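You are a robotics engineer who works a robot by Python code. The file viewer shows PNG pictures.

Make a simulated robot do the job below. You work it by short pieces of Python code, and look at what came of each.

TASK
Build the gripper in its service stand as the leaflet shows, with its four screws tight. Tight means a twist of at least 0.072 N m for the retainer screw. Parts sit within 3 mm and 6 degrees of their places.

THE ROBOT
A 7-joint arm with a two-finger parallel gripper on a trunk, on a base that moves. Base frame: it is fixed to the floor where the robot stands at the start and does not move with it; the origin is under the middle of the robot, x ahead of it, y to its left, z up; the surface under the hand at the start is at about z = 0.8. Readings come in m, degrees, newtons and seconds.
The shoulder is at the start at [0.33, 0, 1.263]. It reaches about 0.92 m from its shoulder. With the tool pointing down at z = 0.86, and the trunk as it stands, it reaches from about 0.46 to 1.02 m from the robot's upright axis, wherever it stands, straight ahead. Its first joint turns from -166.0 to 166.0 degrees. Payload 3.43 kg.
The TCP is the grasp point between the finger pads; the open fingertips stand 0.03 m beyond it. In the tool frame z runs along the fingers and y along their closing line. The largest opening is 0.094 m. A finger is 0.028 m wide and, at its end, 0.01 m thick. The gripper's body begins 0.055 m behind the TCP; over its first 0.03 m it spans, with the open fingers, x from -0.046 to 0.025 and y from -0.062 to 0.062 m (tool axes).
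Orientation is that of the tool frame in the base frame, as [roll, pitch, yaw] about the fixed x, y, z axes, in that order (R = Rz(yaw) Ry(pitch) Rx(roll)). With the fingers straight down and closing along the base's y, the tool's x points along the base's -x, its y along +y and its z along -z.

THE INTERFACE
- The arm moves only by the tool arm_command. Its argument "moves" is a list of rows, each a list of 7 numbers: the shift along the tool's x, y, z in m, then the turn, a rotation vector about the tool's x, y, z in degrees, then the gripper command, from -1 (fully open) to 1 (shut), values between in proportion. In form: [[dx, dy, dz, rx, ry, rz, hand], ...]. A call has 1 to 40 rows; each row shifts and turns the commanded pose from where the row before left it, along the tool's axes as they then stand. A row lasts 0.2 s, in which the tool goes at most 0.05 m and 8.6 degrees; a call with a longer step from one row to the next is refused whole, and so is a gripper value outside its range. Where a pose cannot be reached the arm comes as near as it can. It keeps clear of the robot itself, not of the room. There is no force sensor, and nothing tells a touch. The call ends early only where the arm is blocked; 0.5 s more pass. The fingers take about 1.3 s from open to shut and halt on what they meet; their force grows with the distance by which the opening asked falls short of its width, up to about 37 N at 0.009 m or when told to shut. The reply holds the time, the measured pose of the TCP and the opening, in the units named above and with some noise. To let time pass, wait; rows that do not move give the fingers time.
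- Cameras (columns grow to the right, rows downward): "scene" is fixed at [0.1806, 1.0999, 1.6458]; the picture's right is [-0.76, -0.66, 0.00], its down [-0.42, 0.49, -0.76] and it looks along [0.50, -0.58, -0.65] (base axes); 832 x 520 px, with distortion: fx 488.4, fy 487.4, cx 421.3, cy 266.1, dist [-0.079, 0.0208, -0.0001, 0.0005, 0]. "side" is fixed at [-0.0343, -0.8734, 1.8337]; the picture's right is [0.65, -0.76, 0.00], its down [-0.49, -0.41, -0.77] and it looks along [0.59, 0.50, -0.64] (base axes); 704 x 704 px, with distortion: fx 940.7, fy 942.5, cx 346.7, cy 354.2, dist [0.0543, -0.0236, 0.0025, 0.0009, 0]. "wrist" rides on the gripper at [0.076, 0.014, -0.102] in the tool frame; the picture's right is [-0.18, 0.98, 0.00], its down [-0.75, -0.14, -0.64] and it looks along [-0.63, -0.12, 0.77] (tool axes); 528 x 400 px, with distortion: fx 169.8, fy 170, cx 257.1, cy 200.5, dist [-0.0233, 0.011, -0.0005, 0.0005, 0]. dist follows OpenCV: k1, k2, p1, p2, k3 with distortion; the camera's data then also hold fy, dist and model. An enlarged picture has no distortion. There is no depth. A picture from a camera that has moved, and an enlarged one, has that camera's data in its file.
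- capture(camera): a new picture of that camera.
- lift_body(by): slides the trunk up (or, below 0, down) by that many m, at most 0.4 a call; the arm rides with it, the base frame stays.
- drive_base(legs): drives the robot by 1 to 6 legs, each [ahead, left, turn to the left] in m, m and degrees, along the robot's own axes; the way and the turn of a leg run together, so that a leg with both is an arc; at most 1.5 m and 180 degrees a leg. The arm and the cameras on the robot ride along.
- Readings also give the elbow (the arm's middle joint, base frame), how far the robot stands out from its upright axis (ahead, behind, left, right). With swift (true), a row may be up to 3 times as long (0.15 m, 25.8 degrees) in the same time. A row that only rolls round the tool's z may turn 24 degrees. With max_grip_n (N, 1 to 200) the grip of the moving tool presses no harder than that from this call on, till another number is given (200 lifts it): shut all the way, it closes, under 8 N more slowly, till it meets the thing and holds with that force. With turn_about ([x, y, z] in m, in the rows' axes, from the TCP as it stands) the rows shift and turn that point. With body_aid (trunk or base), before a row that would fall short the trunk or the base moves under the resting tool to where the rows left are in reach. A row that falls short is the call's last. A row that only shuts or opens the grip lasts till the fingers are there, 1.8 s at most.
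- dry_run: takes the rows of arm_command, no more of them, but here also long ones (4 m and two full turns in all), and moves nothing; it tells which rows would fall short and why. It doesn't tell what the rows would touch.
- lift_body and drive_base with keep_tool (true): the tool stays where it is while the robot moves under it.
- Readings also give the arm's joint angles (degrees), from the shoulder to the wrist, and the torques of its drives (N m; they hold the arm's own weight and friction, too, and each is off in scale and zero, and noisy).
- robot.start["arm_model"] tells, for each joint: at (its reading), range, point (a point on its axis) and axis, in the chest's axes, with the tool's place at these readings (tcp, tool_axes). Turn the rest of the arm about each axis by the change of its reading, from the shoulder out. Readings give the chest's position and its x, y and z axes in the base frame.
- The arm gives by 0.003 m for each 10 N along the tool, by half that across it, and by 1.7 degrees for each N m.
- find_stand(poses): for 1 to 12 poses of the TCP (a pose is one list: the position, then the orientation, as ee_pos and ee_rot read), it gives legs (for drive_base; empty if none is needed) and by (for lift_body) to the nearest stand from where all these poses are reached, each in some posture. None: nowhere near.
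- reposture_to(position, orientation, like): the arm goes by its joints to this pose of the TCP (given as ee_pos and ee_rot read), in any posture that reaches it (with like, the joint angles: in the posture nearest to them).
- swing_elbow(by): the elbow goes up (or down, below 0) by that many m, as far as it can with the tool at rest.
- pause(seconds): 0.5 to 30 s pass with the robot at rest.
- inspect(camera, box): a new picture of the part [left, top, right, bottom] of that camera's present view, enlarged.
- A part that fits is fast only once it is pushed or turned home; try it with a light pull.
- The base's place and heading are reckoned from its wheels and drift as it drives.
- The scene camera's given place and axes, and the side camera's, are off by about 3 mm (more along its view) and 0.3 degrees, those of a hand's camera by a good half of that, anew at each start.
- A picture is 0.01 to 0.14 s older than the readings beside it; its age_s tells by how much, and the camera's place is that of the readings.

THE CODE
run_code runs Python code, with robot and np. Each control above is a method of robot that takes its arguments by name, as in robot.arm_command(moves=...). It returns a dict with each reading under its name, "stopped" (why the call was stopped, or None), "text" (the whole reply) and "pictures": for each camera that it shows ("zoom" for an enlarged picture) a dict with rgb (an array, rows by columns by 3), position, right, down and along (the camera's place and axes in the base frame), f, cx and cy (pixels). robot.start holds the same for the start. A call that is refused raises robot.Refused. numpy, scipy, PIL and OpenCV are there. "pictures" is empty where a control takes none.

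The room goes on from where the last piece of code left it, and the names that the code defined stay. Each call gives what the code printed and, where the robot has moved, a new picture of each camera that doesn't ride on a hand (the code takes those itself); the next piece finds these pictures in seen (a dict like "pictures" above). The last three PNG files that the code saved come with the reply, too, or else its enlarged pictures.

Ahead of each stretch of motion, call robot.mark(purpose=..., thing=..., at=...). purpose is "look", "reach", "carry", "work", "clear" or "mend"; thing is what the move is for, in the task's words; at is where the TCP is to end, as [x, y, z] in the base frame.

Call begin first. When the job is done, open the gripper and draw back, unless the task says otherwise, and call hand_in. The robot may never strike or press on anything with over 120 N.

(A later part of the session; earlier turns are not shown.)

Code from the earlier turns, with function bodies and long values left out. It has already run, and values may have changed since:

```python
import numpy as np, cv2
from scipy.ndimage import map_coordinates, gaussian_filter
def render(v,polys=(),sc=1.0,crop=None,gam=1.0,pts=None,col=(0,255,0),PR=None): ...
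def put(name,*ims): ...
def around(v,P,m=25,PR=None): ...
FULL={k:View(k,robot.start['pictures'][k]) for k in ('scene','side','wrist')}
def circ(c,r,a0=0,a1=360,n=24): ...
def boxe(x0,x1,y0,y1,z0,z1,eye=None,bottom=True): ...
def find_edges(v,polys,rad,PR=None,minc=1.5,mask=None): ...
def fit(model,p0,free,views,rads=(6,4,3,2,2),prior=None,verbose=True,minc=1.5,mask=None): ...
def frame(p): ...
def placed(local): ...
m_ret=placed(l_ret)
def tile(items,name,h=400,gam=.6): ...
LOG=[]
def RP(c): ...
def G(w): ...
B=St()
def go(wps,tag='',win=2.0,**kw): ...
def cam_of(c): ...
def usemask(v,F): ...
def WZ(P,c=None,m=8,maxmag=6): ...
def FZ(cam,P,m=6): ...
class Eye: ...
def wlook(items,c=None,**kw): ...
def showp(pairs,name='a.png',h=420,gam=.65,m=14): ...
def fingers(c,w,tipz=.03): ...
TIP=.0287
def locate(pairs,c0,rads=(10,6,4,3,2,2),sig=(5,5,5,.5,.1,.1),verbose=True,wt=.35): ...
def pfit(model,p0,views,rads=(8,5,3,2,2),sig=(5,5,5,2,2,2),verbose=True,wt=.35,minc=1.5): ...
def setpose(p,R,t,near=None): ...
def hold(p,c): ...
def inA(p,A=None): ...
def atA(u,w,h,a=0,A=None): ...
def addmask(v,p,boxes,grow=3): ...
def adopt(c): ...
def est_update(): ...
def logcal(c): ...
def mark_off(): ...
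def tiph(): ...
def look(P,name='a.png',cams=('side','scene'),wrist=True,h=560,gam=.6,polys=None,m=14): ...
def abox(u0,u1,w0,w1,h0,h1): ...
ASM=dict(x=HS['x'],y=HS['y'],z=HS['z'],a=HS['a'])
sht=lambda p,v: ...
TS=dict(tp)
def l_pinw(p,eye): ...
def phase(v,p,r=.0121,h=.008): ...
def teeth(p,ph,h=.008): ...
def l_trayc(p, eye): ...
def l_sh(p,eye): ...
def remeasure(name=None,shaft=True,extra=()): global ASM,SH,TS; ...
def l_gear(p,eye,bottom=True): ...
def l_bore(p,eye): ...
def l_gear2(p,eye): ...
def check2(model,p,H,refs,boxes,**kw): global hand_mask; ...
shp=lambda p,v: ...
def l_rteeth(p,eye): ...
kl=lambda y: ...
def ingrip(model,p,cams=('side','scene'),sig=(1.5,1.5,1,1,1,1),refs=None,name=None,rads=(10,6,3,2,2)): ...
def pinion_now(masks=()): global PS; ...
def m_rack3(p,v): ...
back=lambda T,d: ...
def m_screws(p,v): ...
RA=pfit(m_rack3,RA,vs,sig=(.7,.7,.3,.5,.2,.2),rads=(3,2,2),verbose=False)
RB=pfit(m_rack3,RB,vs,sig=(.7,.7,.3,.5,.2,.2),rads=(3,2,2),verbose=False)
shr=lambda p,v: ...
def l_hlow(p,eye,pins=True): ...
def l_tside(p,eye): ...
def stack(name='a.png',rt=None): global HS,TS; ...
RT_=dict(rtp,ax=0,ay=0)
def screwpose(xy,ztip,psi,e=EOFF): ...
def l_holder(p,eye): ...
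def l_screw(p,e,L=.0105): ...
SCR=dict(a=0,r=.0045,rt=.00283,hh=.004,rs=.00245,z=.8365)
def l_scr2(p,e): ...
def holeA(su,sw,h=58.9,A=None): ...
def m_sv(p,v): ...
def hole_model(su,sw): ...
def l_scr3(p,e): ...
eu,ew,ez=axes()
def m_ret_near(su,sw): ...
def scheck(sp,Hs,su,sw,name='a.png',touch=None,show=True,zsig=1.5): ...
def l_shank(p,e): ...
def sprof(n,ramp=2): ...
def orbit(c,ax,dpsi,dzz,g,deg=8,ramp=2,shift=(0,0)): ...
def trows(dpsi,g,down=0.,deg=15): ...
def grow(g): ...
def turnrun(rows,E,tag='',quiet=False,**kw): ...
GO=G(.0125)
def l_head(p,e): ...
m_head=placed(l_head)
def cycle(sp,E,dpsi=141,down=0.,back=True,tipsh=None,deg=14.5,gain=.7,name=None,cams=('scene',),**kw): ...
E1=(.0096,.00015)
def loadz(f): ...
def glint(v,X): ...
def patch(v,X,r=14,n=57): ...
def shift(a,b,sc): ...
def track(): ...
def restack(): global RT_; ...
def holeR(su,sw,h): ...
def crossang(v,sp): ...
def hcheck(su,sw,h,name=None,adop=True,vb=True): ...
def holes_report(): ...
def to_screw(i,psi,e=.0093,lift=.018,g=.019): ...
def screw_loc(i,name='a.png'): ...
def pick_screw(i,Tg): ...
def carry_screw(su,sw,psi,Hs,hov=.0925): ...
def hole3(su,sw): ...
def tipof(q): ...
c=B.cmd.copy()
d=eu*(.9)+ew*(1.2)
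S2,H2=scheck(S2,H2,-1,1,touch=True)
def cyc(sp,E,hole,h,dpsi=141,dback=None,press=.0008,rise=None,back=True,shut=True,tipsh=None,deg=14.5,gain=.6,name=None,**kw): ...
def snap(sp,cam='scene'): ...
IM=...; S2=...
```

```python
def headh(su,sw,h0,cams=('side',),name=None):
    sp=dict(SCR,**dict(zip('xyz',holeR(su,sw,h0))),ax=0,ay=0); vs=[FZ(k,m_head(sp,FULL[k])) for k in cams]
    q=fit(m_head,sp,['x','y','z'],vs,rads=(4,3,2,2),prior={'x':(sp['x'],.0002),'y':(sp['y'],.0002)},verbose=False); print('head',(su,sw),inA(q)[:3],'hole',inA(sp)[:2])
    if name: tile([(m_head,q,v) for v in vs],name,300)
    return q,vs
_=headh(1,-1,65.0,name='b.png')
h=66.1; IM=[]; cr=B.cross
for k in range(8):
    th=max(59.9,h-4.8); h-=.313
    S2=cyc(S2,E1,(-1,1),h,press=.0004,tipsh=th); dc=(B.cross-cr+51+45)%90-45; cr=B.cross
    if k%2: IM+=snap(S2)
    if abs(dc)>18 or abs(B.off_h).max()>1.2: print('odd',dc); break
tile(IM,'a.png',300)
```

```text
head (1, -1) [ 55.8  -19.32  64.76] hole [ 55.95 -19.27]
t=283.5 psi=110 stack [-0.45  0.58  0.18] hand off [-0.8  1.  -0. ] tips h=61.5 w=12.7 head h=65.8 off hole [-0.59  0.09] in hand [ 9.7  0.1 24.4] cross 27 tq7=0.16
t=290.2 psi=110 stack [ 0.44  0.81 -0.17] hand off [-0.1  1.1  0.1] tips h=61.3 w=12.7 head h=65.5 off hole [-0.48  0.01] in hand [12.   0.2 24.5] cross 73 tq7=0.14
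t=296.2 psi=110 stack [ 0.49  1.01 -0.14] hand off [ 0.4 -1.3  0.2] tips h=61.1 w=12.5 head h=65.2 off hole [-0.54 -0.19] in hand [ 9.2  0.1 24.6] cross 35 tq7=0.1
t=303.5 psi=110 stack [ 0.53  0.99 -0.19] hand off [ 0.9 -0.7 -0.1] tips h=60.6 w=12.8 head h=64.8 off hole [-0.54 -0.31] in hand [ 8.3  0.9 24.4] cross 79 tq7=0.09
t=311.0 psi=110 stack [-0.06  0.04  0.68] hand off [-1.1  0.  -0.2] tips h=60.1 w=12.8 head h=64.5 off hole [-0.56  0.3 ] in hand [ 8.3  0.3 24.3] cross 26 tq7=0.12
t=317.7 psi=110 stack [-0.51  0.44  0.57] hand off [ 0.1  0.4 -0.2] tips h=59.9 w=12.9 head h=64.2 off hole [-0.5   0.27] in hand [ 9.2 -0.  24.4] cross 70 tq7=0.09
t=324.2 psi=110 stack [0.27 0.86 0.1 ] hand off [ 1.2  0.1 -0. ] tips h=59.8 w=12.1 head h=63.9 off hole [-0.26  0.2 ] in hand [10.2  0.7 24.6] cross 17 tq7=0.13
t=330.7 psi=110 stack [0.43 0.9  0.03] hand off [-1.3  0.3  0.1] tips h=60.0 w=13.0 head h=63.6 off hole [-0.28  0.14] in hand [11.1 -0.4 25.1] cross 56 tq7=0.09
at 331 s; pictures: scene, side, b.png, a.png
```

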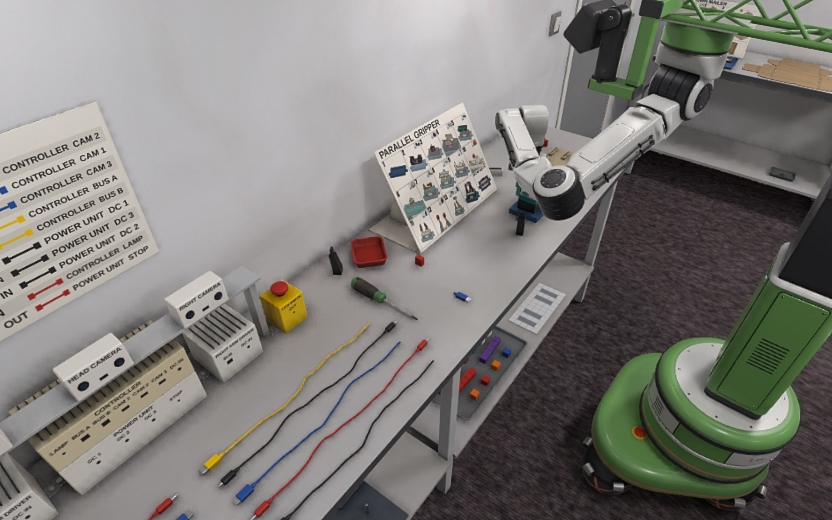

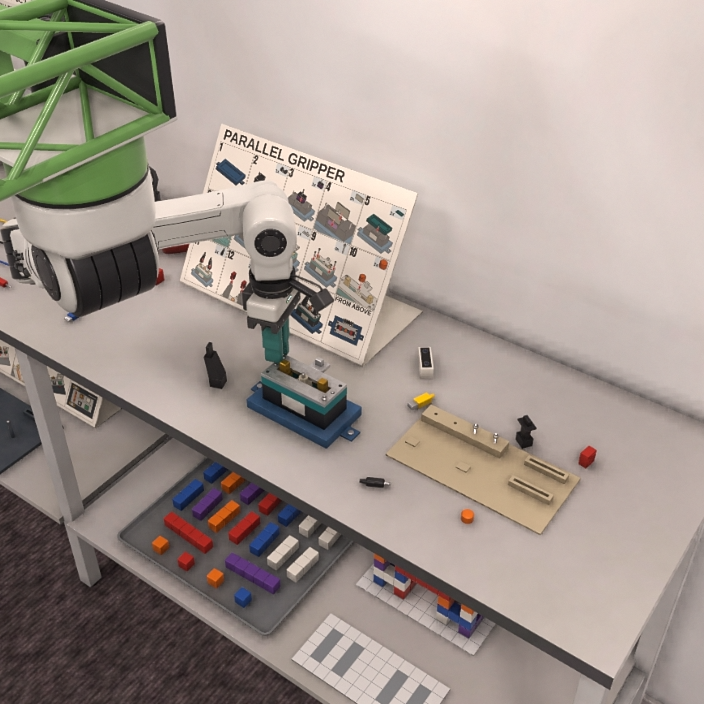

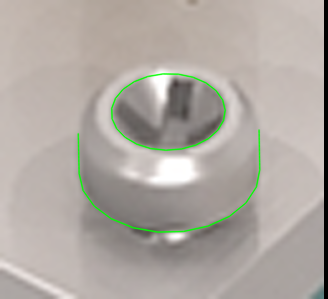

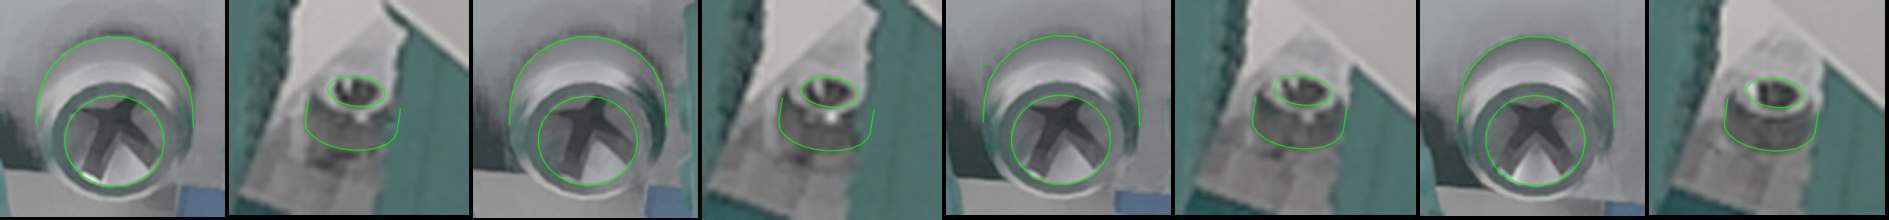

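```python
def l_post(p,e): return boxe(-.0059,.0059,-.0058,.0058,-.013,0,e,bottom=False)
m_post=placed(l_post)
def posts(name='a.png',u0=40,cams=('side',)):
    out=[]; its=[]
    for s in(-1,1):
        R,t=atA(s*u0,.8,74.5); p=dict(x=t[0],y=t[1],z=t[2],a=ASM['a']); vs=[FZ(k,m_post(p,FULL[k]),m=16) for k in cams]; best=None
        for du in np.arange(-5,5.1,1):
            q=dict(p,**dict(zip('xy',atA(s*u0+du,.8,74.5)[1][:2]))); sc=sum(np.minimum(find_edges(v,m_post(q,v),2,mask=usemask)[3],12).sum() for v in vs)
            if best is None or sc>best[0]: best=(sc,q)
        q=pfit(m_post,best[1],vs,rads=(4,3,2),sig=(1,1,.1,.2,.01,.01),verbose=False); out.append(q); its+=[(m_post,q,v) for v in vs]
    print('posts',inA(out[0])[:4],inA(out[1])[:4],'retainer',inA(RT_)[[0,1,3]])
    if name: tile(its,name,350)
    return out
PL,PR_=posts()
_=look(abox(-66,66,-30,30,55,76),'b.png',cams=('side',),h=500)
```

```text
posts [-37.18   1.77  74.51   0.  ] [38.61 -0.26 74.49  0.  ] retainer [0.43 0.9  0.03]
at 331 s; pictures: a.png, b.png
```

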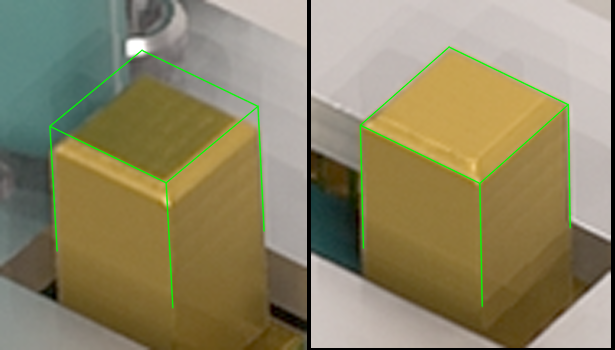

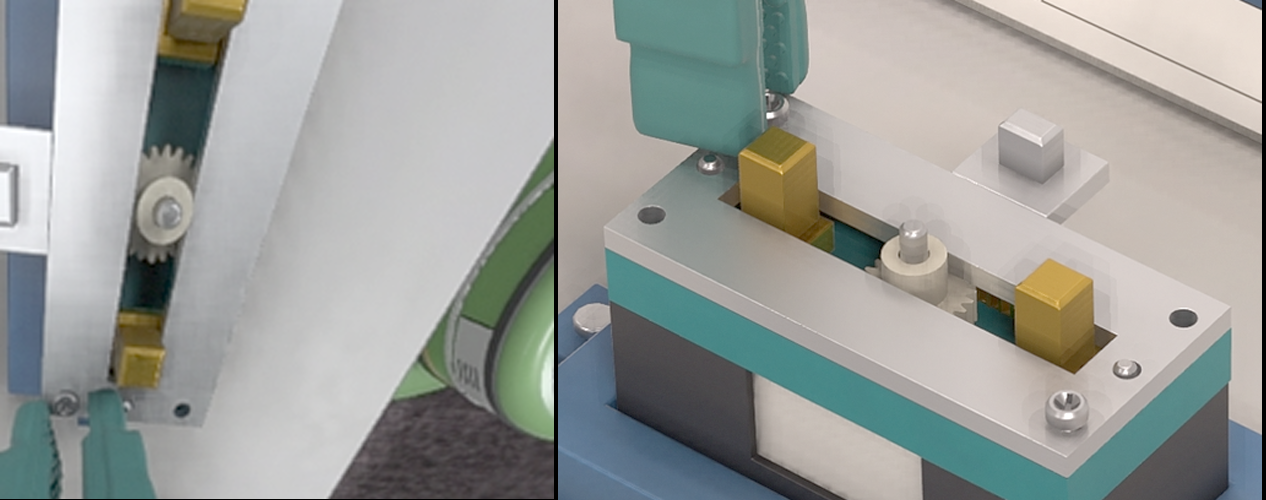

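```python
vs=stack(None); print(restack())
def racks(name='a.png',wrist=True):
    global RA,RB
    out=[]; its=[]; wt=inA(TS)[1]-.25
    for p,s,a in((RA,-1,0),(RB,1,180)):
        mk=lambda u:setpose(p,*atA(u,wt,42.7,a)); u0=inA(p)[0]
        vs=[FZ(k,m_rack3(p,FULL[k]),m=10) for k in('side','scene')]+([WZ(m_rack3(p,Eye(cam_of(B.est)[0])),m=20)] if wrist else [])
        mp=lambda q,v:m_post(setpose(q,frame(q)[0],frame(q)[1]+[0,0,.0318]),v)
        us=u0+np.arange(-7,7.1,.5); sc=[sum(np.minimum(find_edges(v,mp(mk(u),v),1.5,mask=usemask)[3],12).sum() for v in vs) for u in us]
        q=pfit(mp,mk(us[np.argmax(sc)]),vs,rads=(3,2,2),sig=(.4,.7,.1,.2,.01,.01),verbose=False); out.append(q); its+=[(mp,q,v) for v in vs]
    RA,RB=out; print('racks',inA(RA)[:4],inA(RB)[:4],'tray',inA(TS)[[0,1,3]])
    if name: tile(its,name,300)
racks()
```

```text
housing [-0.27  0.94 -0.    0.02 -0.   -0.  ] tray [ 0.42  0.99 38.22  0.11  0.03  0.02]
[0.43 0.9  0.02]
racks [-36.08   0.9   42.69   0.01] [  37.31    1.06   42.7  -180.  ] tray [0.42 0.99 0.11]
at 331 s; pictures: a.png
```

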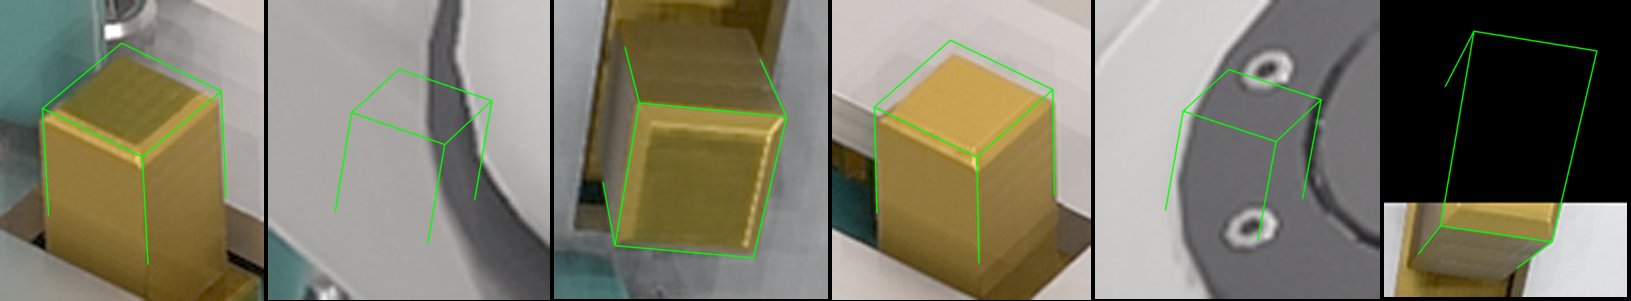

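```python
c0=B.cross; h=63.3
S2=cyc(S2,E1,(-1,1),h,press=.0003,tipsh=59.7,back=False,name='a.png')
print('cross turned by',(B.cross-c0+45)%90-45,'(free: -51 = +39)', B.r['joint torques'])
r=robot.capture(camera='wrist'); print([k for k in r if k!='pictures'])
```

```text
t=334.8 psi=-31 stack [0.43 0.9  0.08] hand off [ 0.1  0.5 -0.5] tips h=59.5 w=7.8 head h=63.3 off hole [ 0.96 -0.25] in hand [ 9.4 -1.2 24.9] cross 64 tq7=0.13
cross turned by 8.177157997506256 (free: -51 = +39) [0.38, 20.21, -7.22, 3.36, -1.09, 1.55, 0.13]
['stopped', 'text', 'taken']
at 335 s; pictures: scene, side, a.png
```

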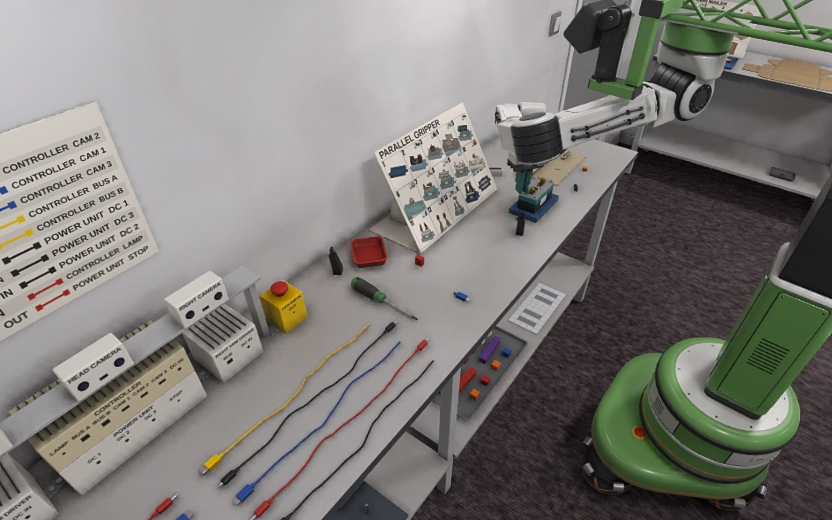

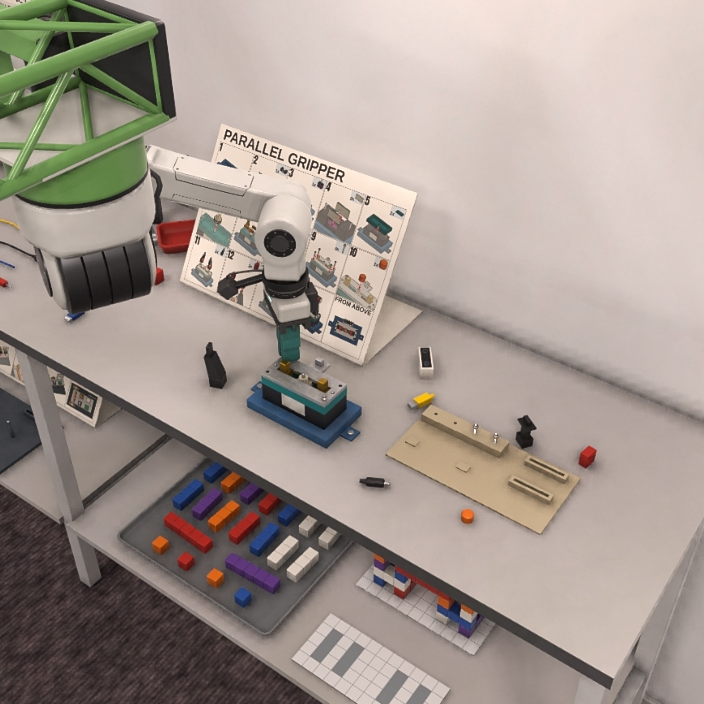

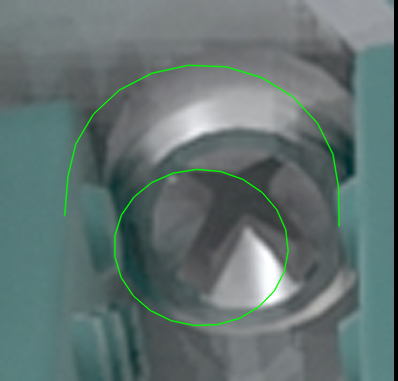

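```python
def headhand(h,E,name=None,span=2.4):
    """the head found near its expected place between the pads"""
    c=B.est; X=c[:3]+RP(c)@np.array([E[0],E[1],0]); X[2]=ASM['z']+h/1000; sp=dict(SCR,x=X[0],y=X[1],z=X[2],ax=0,ay=0)
    v=WZ(m_head(sp,Eye(cam_of(c)[0]))); v.m=None; best=None; g=np.arange(-span,span+.01,.3)/1000
    for dx in g:
        for dy in g:
            q=dict(sp,x=sp['x']+dx,y=sp['y']+dy); sc=np.minimum(find_edges(v,m_head(q,v),1.25)[3],8).sum()
            if best is None or sc>best[0]: best=(sc,q)
    q=fit(m_head,best[1],['x','y'],[v],rads=(2,2),verbose=False); q.pop('_pts'); B.cross=crossang(v,q); B.crossh=(B.cross-c[3])%90; B.vs=[v]
    if name: tile([(m_head,q,v)],name,380)
    return q
def hcheck(su,sw,h,name=None,adop=True,vb=True,E=None):
    st_=restack(); c0=B.cmd+B.err; B.est=c0; prs=wlook([(m_ret,RT_)])
    sp=dict(SCR,**dict(zip('xyz',holeR(su,sw,h))),ax=0,ay=0)
    addmask(prs[0][0],sp,[(-.0045,.0045,-.0045,.0045,-.009,0)],4)
    c=locate(prs,c0,rads=(12,7,4,3,2),sig=(1.5,1.5,1.,.4,.15,.15),verbose=False); dev=(c-c0)[:3]*1000
    if adop: logcal(c); adopt(c); mark_off()
    else: B.est=c
    q=headhand(h,E or B.E,name); off=(inA(q)-inA(sp))[:2]; B.off_h=off; B.prs=prs
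    if vb: print(f"t={B.r['time']} psi={c[3]:.0f} stack {st_} hand off {dev.round(1)} tips h={tiph():.1f} w={B.r['width']*1000:.1f} head h={h:.1f} off hole {off.round(2)} in hand {(hold(q,c)[1]*1000).round(1)} cross {B.cross:.0f} (hand {B.crossh:.0f}) tq7={B.r['joint torques'][6]}")
    return q
B.E=E1
S2=hcheck(-1,1,63.3,'a.png',adop=False); showp(B.prs,'b.png',500)
```

```text
t=334.8 psi=-31 stack [0.44 0.89 0.08] hand off [ 0.1  0.5 -0.5] tips h=59.5 w=7.8 head h=63.3 off hole [-0.52 -0.91] in hand [10.7 -0.4 24.9] cross 34 (hand 65) tq7=0.13
at 335 s; pictures: a.png, b.png
```

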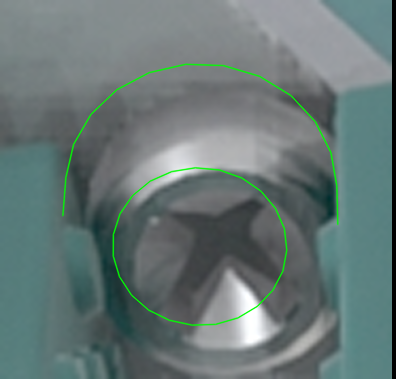

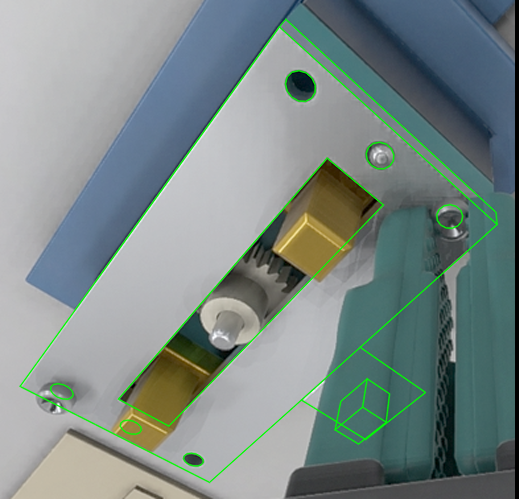

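```python
def l_head2(p,e):
    a=np.degrees(np.arctan2(e[1],e[0]))
    return [circ((0,0,0),.00283,n=30),circ((0,0,0),.00355,n=36),circ((0,0,-.004),.0045,a-70,a+70,20),circ((0,0,-.0011),.00445,a+130,a+230,14)]
m_head2=placed(l_head2)
def edgescore(v,polys):
    if not hasattr(v,'gx'):
        im=[gaussian_filter(c,.6) for c in v.g]; v.gx=[np.gradient(c,axis=1) for c in im]; v.gy=[np.gradient(c,axis=0) for c in im]
    s=0
    for P in polys:
        q=v.proj(P); t=q[2:]-q[:-2]; t/=np.linalg.norm(t,axis=1,keepdims=True); q=q[1:-1]; co=[q[:,1],q[:,0]]
        gx=np.array([map_coordinates(g,co,order=1,mode='nearest') for g in v.gx]); gy=np.array([map_coordinates(g,co,order=1,mode='nearest') for g in v.gy])
        n=np.sqrt(((-gx*t[:,1]+gy*t[:,0])**2).mean(0)); tt=np.sqrt(((gx*t[:,0]+gy*t[:,1])**2).mean(0))
        s+=(np.minimum(n,4)-np.minimum(tt,4)).sum()
    return s
def headhand(h,E,name=None,span=2.7):
    c=B.est; X=c[:3]+RP(c)@np.array([E[0],E[1],0]); X[2]=ASM['z']+h/1000; sp=dict(SCR,x=X[0],y=X[1],z=X[2],ax=0,ay=0)
    v=WZ(m_head(sp,Eye(cam_of(c)[0]))); v.m=None; best=None; g=np.arange(-span,span+.01,.2)/1000; P0=m_head2(sp,v)
    for dx in g:
        for dy in g:
            sc=edgescore(v,[P+[dx,dy,0] for P in P0])
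            if best is None or sc>best[0]: best=(sc,dx,dy)
    q=fit(m_head2,dict(sp,x=sp['x']+best[1],y=sp['y']+best[2]),['x','y'],[v],rads=(1.5,1.5),verbose=False); q.pop('_pts'); B.cross=crossang(v,q); B.crossh=(B.cross-c[3])%90; B.vs=[v]
    if name: tile([(m_head2,q,v)],name,380)
    return q
S2=hcheck(-1,1,63.3,'a.png',adop=False)
```

```text
t=334.8 psi=-31 stack [0.44 0.9  0.08] hand off [ 0.1  0.5 -0.5] tips h=59.5 w=7.8 head h=63.3 off hole [-0.42  0.2 ] in hand [ 9.8  0.2 24.9] cross 18 (hand 49) tq7=0.13
at 335 s; pictures: a.png
```

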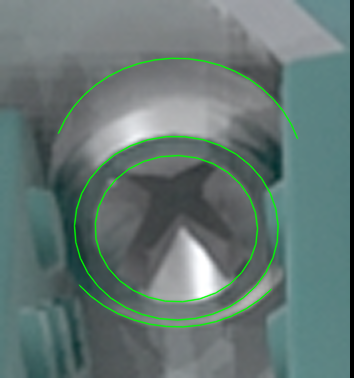

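```python
v=IM[-2][2]; q=fit(m_head2,IM[-2][1],['x','y'],[v],rads=(1.5,1.5),verbose=False); print('before last stroke, in hand',(crossang(v,q)-110)%90)
def swingback(sp,hole,h,dpsi=141,deg=14.5,name=None):
    hh=hold(sp,B.est)[1]; turnrun(grow(GO)+trows(dpsi,GO,0,deg),(hh[0],B.E[1]),'back',quiet=True,swift=True); return hcheck(*hole,h,name=name)
IM=[(m_head2,S2,B.vs[0])]
S2=swingback(S2,(-1,1),63.2); IM+=snap(S2); ch=B.crossh
S2=cyc(S2,E1,(-1,1),63.0,press=.0003,tipsh=59.7,back=False); IM+=[(m_head2,S2,B.vs[0])]
print('slip (mod 90)',(B.crossh-ch)%90, B.r['joint torques']); tile(IM,'a.png',350)
```

```text
before last stroke, in hand 35.89635485438242
t=338.1 psi=110 stack [0.45 0.87 0.05] hand off [ 1.6 -0.3  0. ] tips h=60.0 w=12.4 head h=63.2 off hole [-0.3  -0.04] in hand [ 8.5  1.5 25.5] cross 13 (hand 83) tq7=0.06
t=341.1 psi=-31 stack [0.49 0.59 0.21] hand off [-0.3 -0.4 -1. ] tips h=59.0 w=7.6 head h=63.0 off hole [-0.49  0.84] in hand [ 9.2  0.6 24.7] cross 13 (hand 43) tq7=0.09
slip (mod 90) 50.490012017998964 [-0.13, 19.76, -6.87, 4.83, -2.06, 0.66, 0.09]
at 341 s; pictures: scene, side, a.png
```

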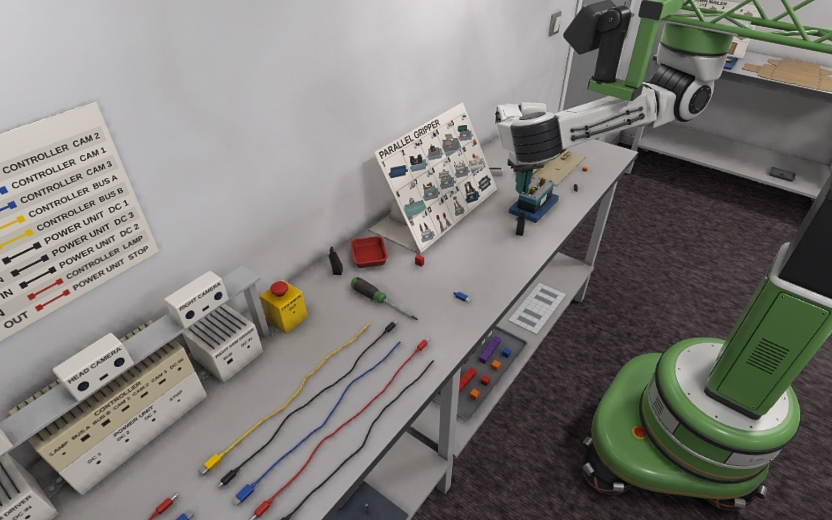

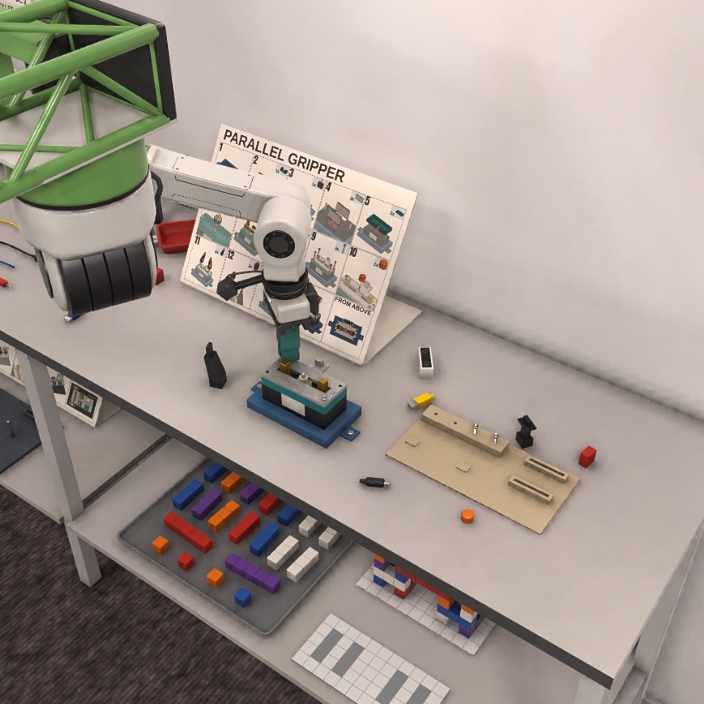

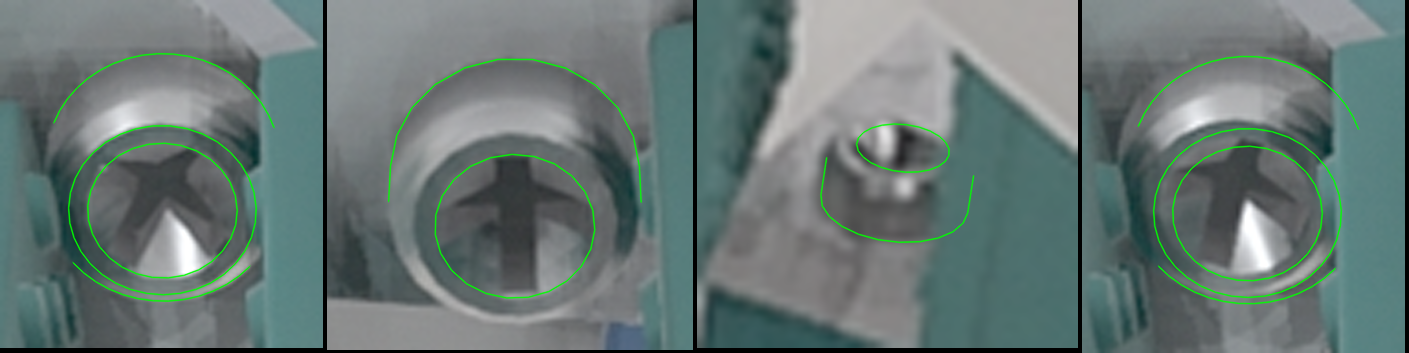

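```python
def crossang(v,sp):
    """turn of the cross recess (0..90, world), from the dark slots in the recess's far wall"""
    R,t=frame(dict(sp,a=0,ax=0,ay=0)); e=v.PR()[0]-t; far=np.arctan2(-e[1],-e[0]); th=far+np.radians(np.arange(-67,68,1.)); g=np.log(v.rgb.astype(float).mean(2)+8); S=0
    for r in (.0019,.0021,.0023,.0025):
        X=t+np.stack([r*np.cos(th),r*np.sin(th),0*th-(.00283-r)*1.0],1); q=v.proj(X); S=S+map_coordinates(g,[q[:,1],q[:,0]],order=1)/4
    S=np.minimum(S,np.percentile(S,70)); A=np.arange(0,90,1.); sc=[]
    for a in A:
        m=(np.abs((np.degrees(th)-a+45)%90-45)<12).astype(float); sc.append(-np.corrcoef(m,S)[0,1])
    B.crossq=max(sc); return A[int(np.argmax(sc))]
print([ (crossang(IM[i][2],IM[i][1]),round(B.crossq,2)) for i in (0,1,3)])
hh=hold(S2,B.est)[1]
turnrun([[0,0,-.0004,0,0,8,1]]+[[0,0,0,0,0,8,1]]*4,(hh[0],E1[1]),'tighten')
S2=hcheck(-1,1,62.9,adop=False); IM+=[(m_head2,S2,B.vs[0])]; tile(IM[-2:],'a.png',400)
```

```text
[(np.float64(13.0), np.float64(0.65)), (np.float64(14.0), np.float64(0.5)), (np.float64(15.0), np.float64(0.62))]
t=342.4 stop=None cmd=[  0.7797  -0.0595   0.9028 -70.5954   0.0074   0.0436] read-cmd=[-0.2 -7.6 -2.2]mm [-0.3   0.16 -0.52]deg w=7.5
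   q=[-64.4, 83.9, 111.2, 119.4, -73.3, -74.8, 13.5] tq=[0.61, 20.52, -6.84, 5.26, -2.24, 0.84, 0.15] elbow=[0.6323, 0.2149, 1.2019] chest=[0.4481, -0.1061, 1.2556]
t=342.4 psi=-71 stack [0.35 0.05 0.48] hand off [-0.5 -0.8  0. ] tips h=60.4 w=7.5 head h=62.9 off hole [-0.32  0.76] in hand [10.2  0.  26.2] cross 36 (hand 17) tq7=0.15
at 342 s; pictures: scene, side, a.png
```

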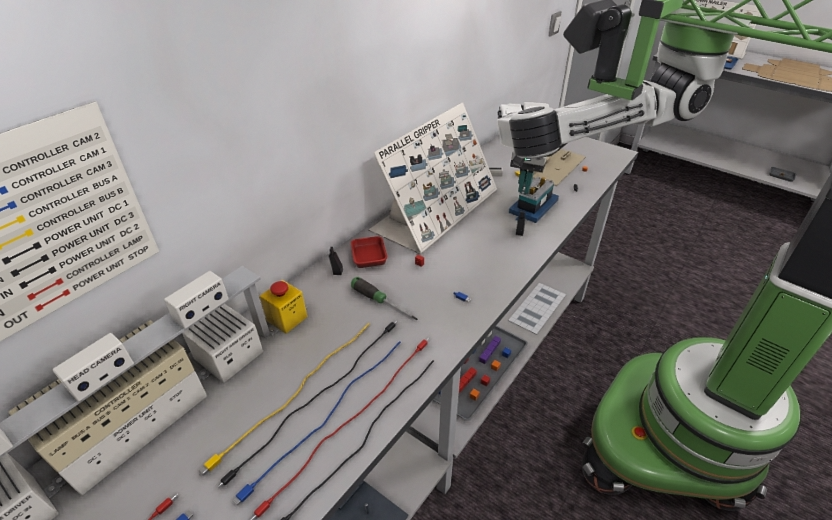

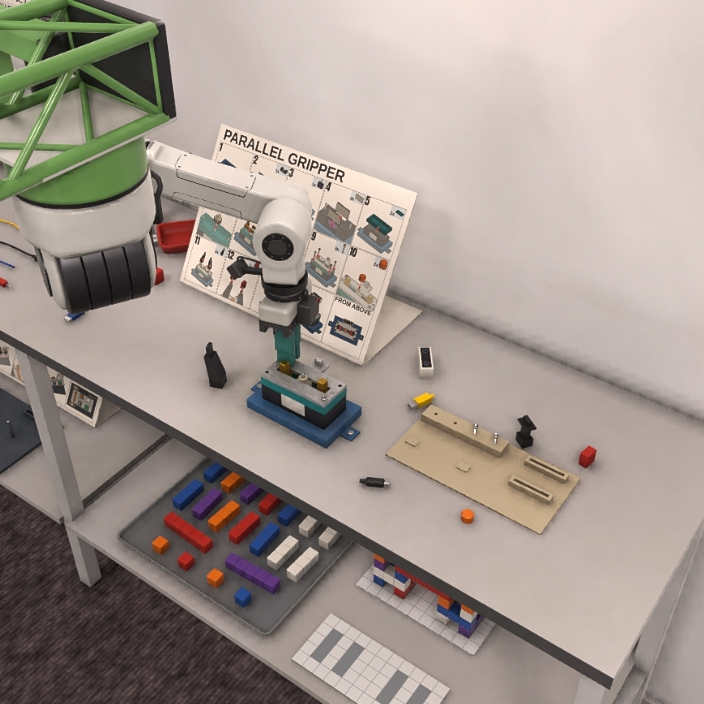

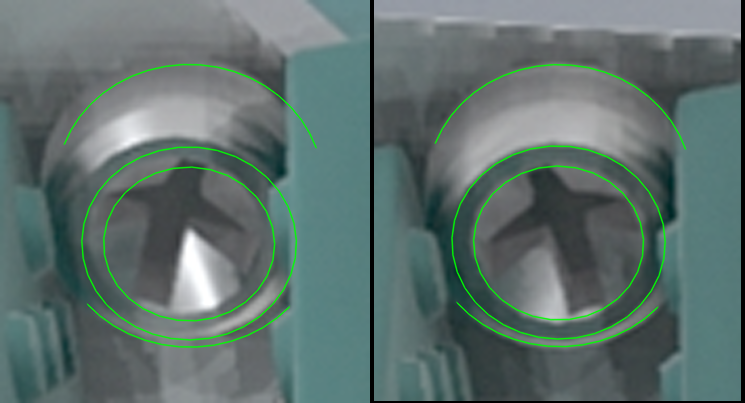

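```python
hh=hold(S2,B.est)[1]
turnrun([[0,0,.0005,0,0,.3,1]]+[[0,0,0,0,0,.35,1]]*5,(hh[0],E1[1]),'tighten',max_grip_n=200)
def tq(n=4):
    T=[B.r['joint torques']]
    for i in range(n): T.append(robot.pause(seconds=.5)['joint torques'])
    T=np.array(T); print('J7',T[:,6],'mean',T.mean(0).round(2)); return T
T=tq(3)
print('unloaded J7', np.mean([l['tq'][6] for l in LOG if l['w']>.011]), np.std([l['tq'][6] for l in LOG if l['w']>.011]))
```

```text
t=343.9 stop=None cmd=[  0.7793  -0.0596   0.9023 -72.6454   0.0074   0.0436] read-cmd=[-0.3 -6.3 -0.5]mm [-0.15  0.07 -0.65]deg w=7.2
   q=[-64.5, 84.0, 111.3, 119.5, -73.3, -74.5, 15.4] tq=[-0.67, 21.31, -5.84, 4.83, -1.79, -0.05, 0.05] elbow=[0.6344, 0.2132, 1.1993] chest=[0.4481, -0.1063, 1.2556]
J7 [0.05 0.1  0.09 0.06] mean [-0.55 20.98 -5.73  4.38 -1.86 -0.23  0.08]
unloaded J7 0.061799999999999994 0.05738257575257493
at 345 s; pictures: scene, side
```

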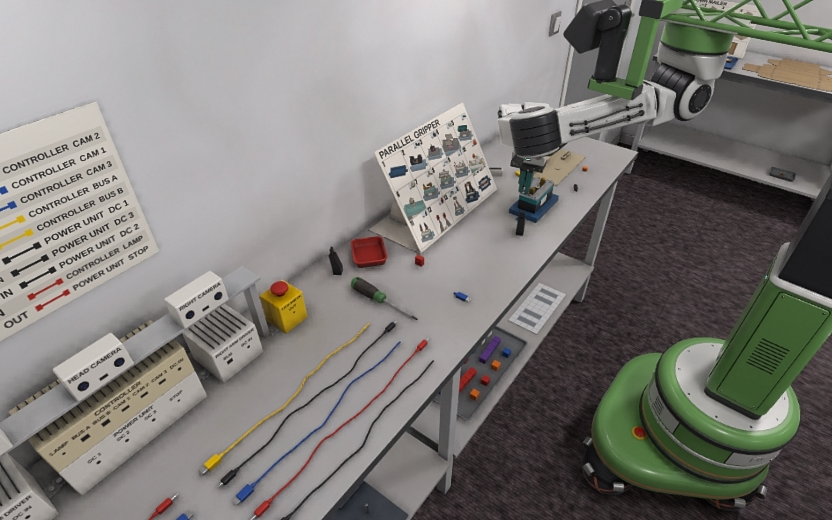

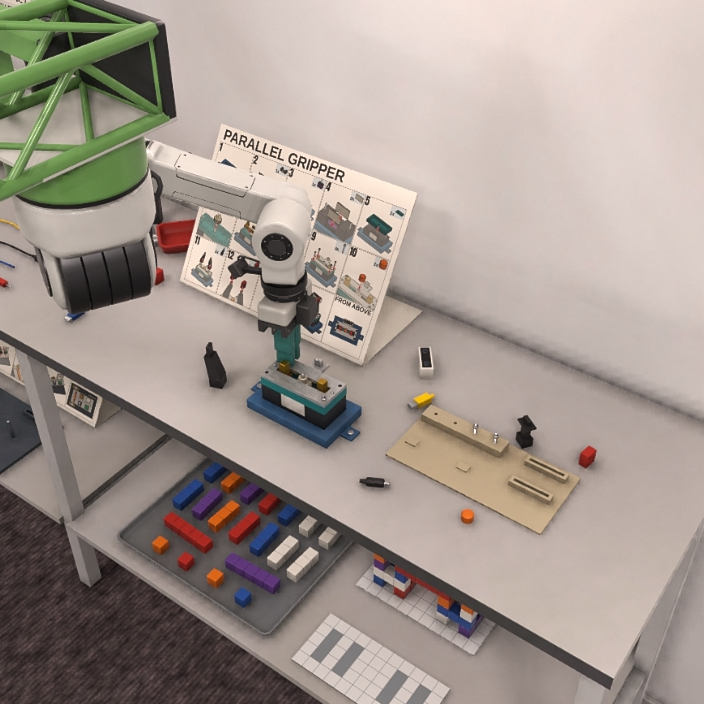

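```python
S2=hcheck(-1,1,62.9,adop=False); hh=hold(S2,B.est)[1]; g1=G(.0113)
rows=grow(g1)+trows(60,GO,0,14.5); rows[1][6]=g1; rows[2][6]=g1
rows=grow(g1)+[[0,0,0,0,0,-7,g1]]+[[0,0,0,0,0,-14,g1]]*7+[[0,0,0,0,0,-7,g1]]
turnrun(rows,(hh[0],E1[1]),'back',quiet=True,swift=True); S2=hcheck(-1,1,62.9,'a.png')
racks('b.png')
```

```text
t=343.9 psi=-73 stack [ 0.32 -0.19  0.58] hand off [-1.  -1.2  0.1] tips h=60.0 w=7.2 head h=62.9 off hole [-0.25  0.57] in hand [10.4  0.1 25.8] cross 34 (hand 17) tq7=0.05
t=347.9 psi=39 stack [ 0.5  -0.21  0.36] hand off [-0.  -0.7 -0.2] tips h=59.7 w=11.5 head h=62.9 off hole [-0.33  0.43] in hand [11.6  0.2 25.5] cross 29 (hand 80) tq7=0.11
racks [-35.84   0.69  42.7    0.  ] [  38.89    0.66   42.72 -180.  ] tray [0.42 0.99 0.11]
at 348 s; pictures: scene, side, a.png, b.png
```

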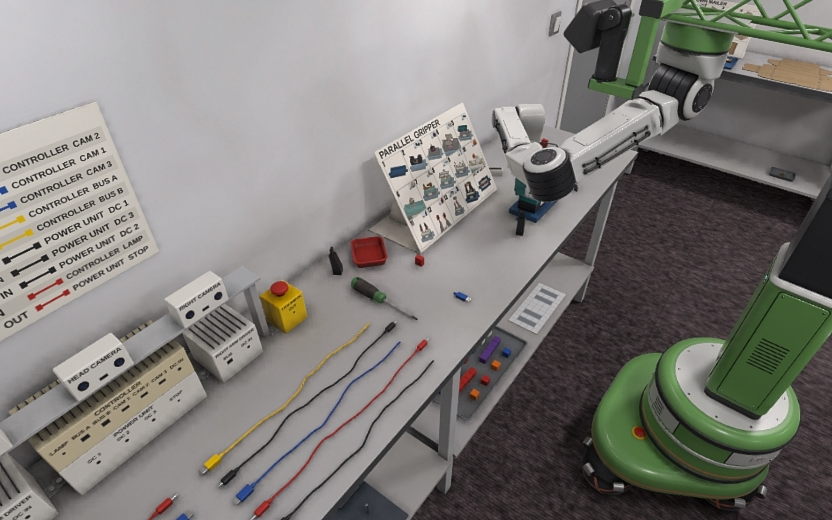

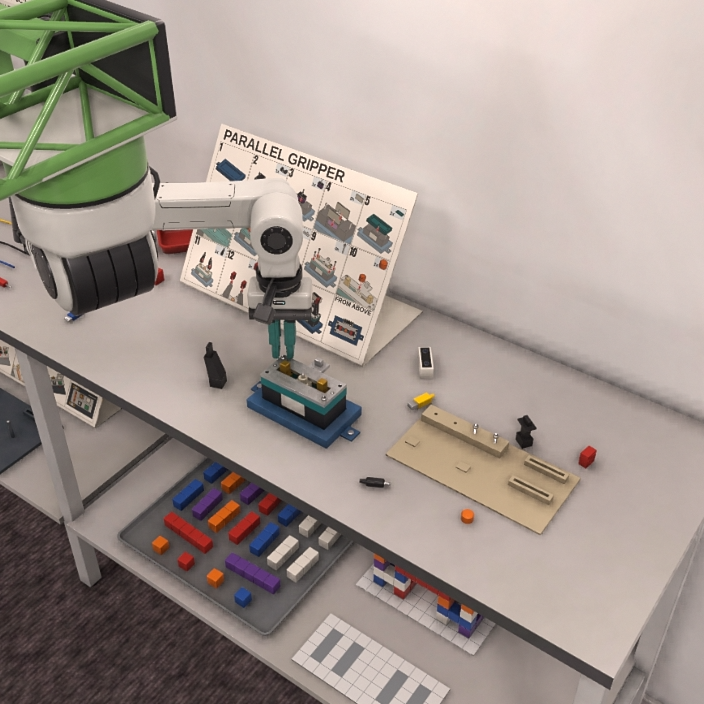

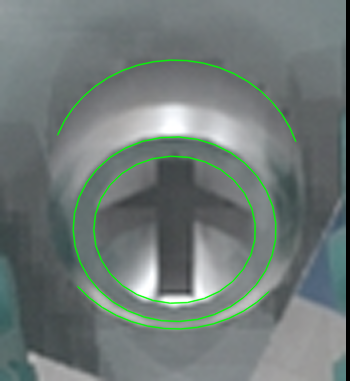

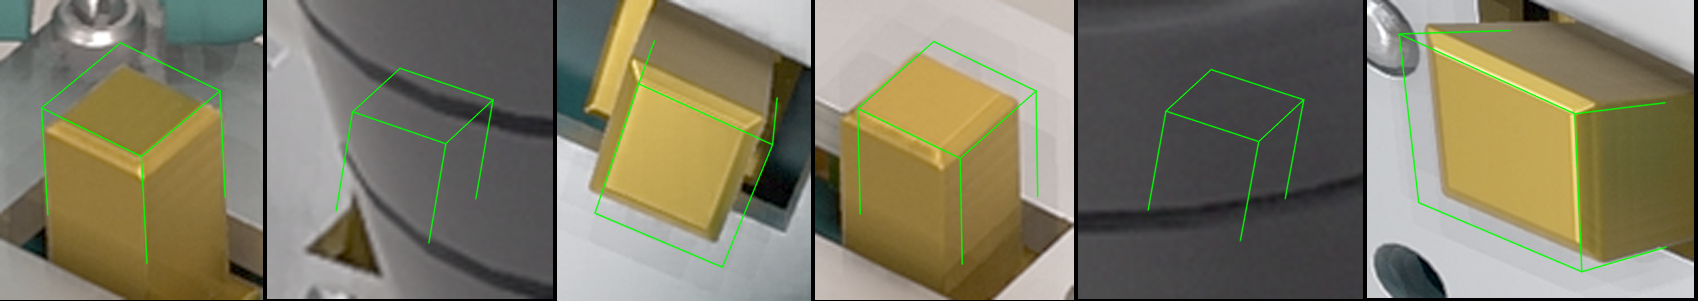

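```python
for k in range(2): vs=stack(None)
print(restack())
q,vs=headh(-1,1,62.9)
vs=look(abox(-70,-42,6,34,58,70),'a.png',cams=('side',),h=750,polys=lambda v:m_head2(q,v)+fingers(B.est,B.r['width'],TIP))
v=vs[1]; put('b.png',render(v,[],9,around(v,abox(-68,-44,8,32,58,68),2),.6))
```

```text
housing [-0.02  0.35  0.    0.15 -0.   -0.  ] tray [ 0.46 -0.02 38.22  0.3   0.03  0.02]
housing [ 0.14  0.12  0.    0.12 -0.   -0.  ] tray [ 0.43 -0.14 38.22  0.31  0.03  0.02]
[ 0.5  -0.21  0.34]
head (-1, 1) [-55.65  19.43  63.16] hole [-55.62  19.46]
at 348 s; pictures: a.png, b.png
```

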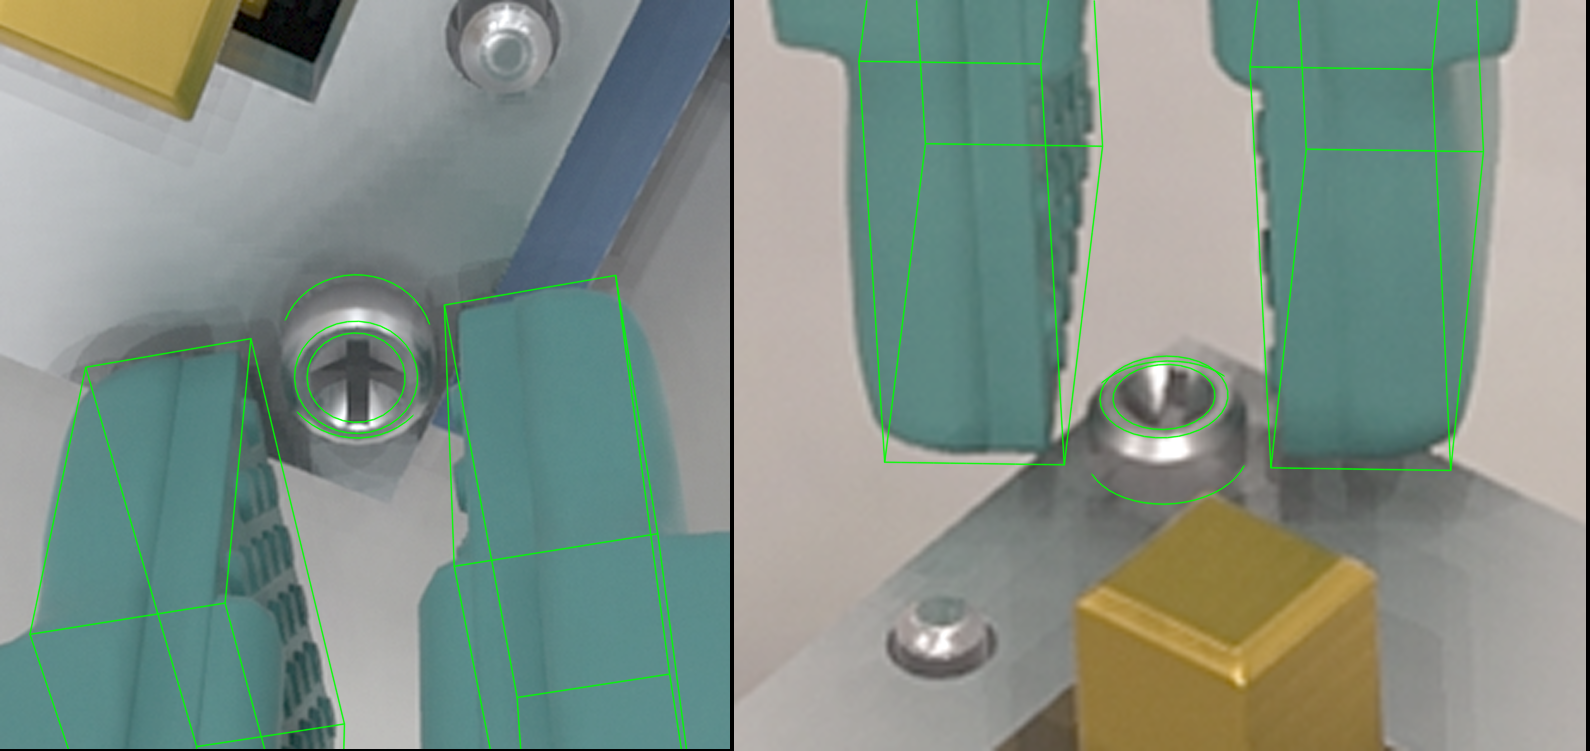

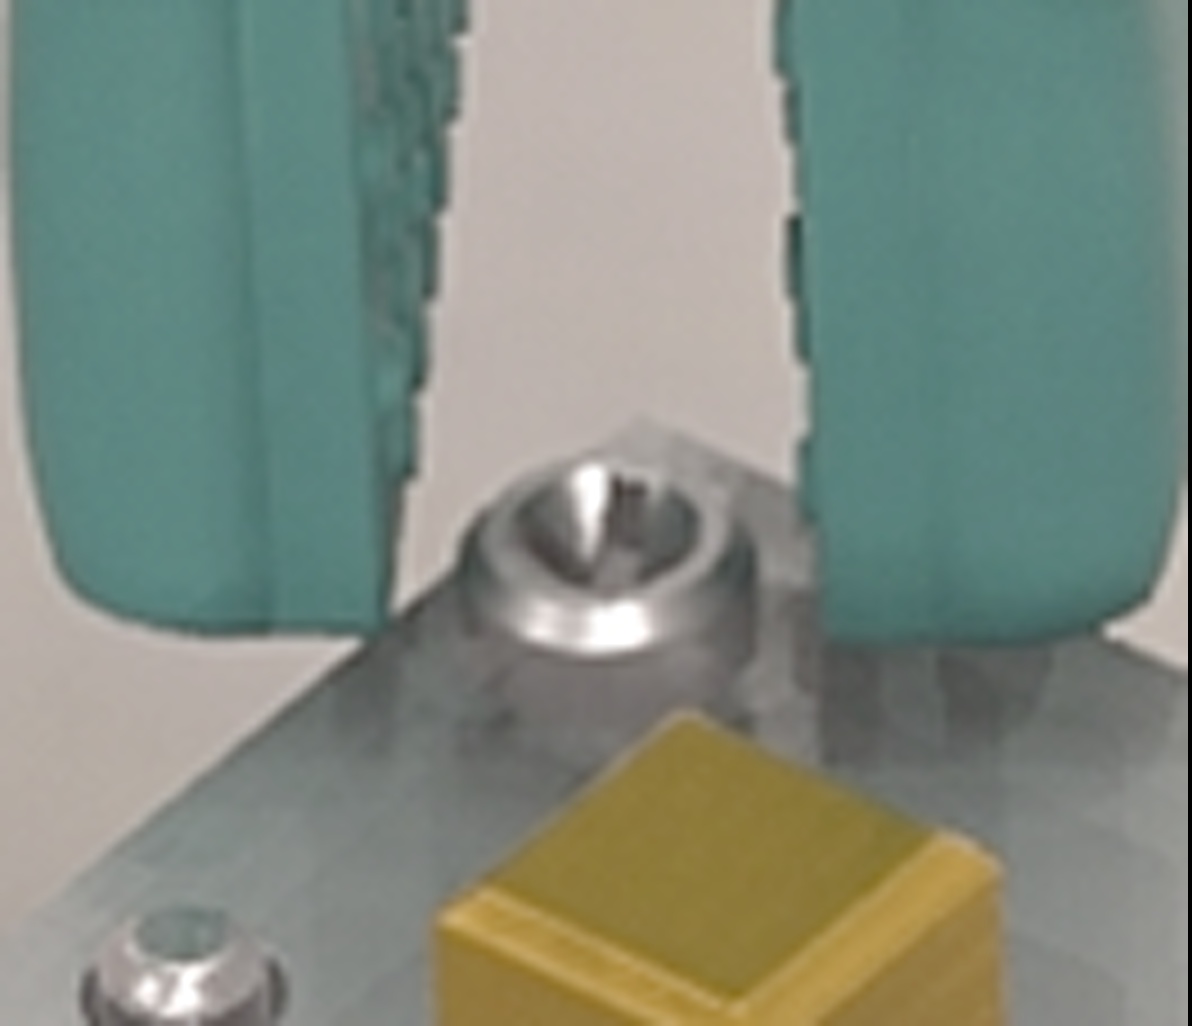

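```python
E5=(.005,.00015); B.E=E5
hh=hold(S2,B.est)[1]; d=hh[0]-.0052
turnrun([[d/3,0,0,0,0,0,B.g]]*2+[[d/3,0,.0003,0,0,0,B.g]]+grow(1),E5,'regrip',quiet=True)
S2=hcheck(-1,1,63.0,adop=False); IM=[(m_head2,S2,B.vs[0])]; print(B.r['joint torques'])
hh=hold(S2,B.est)[1]
turnrun([[0,0,0,0,0,4,1]]*4+[[0,0,0,0,0,2,1],[0,0,0,0,0,1,1],[0,0,0,0,0,.5,1],[0,0,0,0,0,.5,1]],(hh[0],E5[1]),'tighten',quiet=True)
T=tq(2)
S2=hcheck(-1,1,63.0,adop=False); IM+=[(m_head2,S2,B.vs[0])]; tile(IM,'a.png',400)
```

```text
t=349.3 psi=39 stack [ 0.25 -0.11  0.45] hand off [0.3 0.5 1. ] tips h=60.4 w=7.2 head h=63.0 off hole [0.   0.78] in hand [ 5.5 -0.3 26.1] cross 59 (hand 20) tq7=0.06
[-0.52, 19.05, -6.01, 4.84, -1.32, 0.07, 0.06]
J7 [0.17 0.14 0.11] mean [-0.01 18.61 -4.45  4.72 -1.44  0.19  0.14]
t=351.0 psi=19 stack [ 0.24 -0.12  0.45] hand off [0.  0.4 0.6] tips h=60.0 w=7.2 head h=63.0 off hole [0.05 1.03] in hand [ 4.9 -0.3 25.7] cross 54 (hand 35) tq7=0.17
at 352 s; pictures: scene, side, a.png
```

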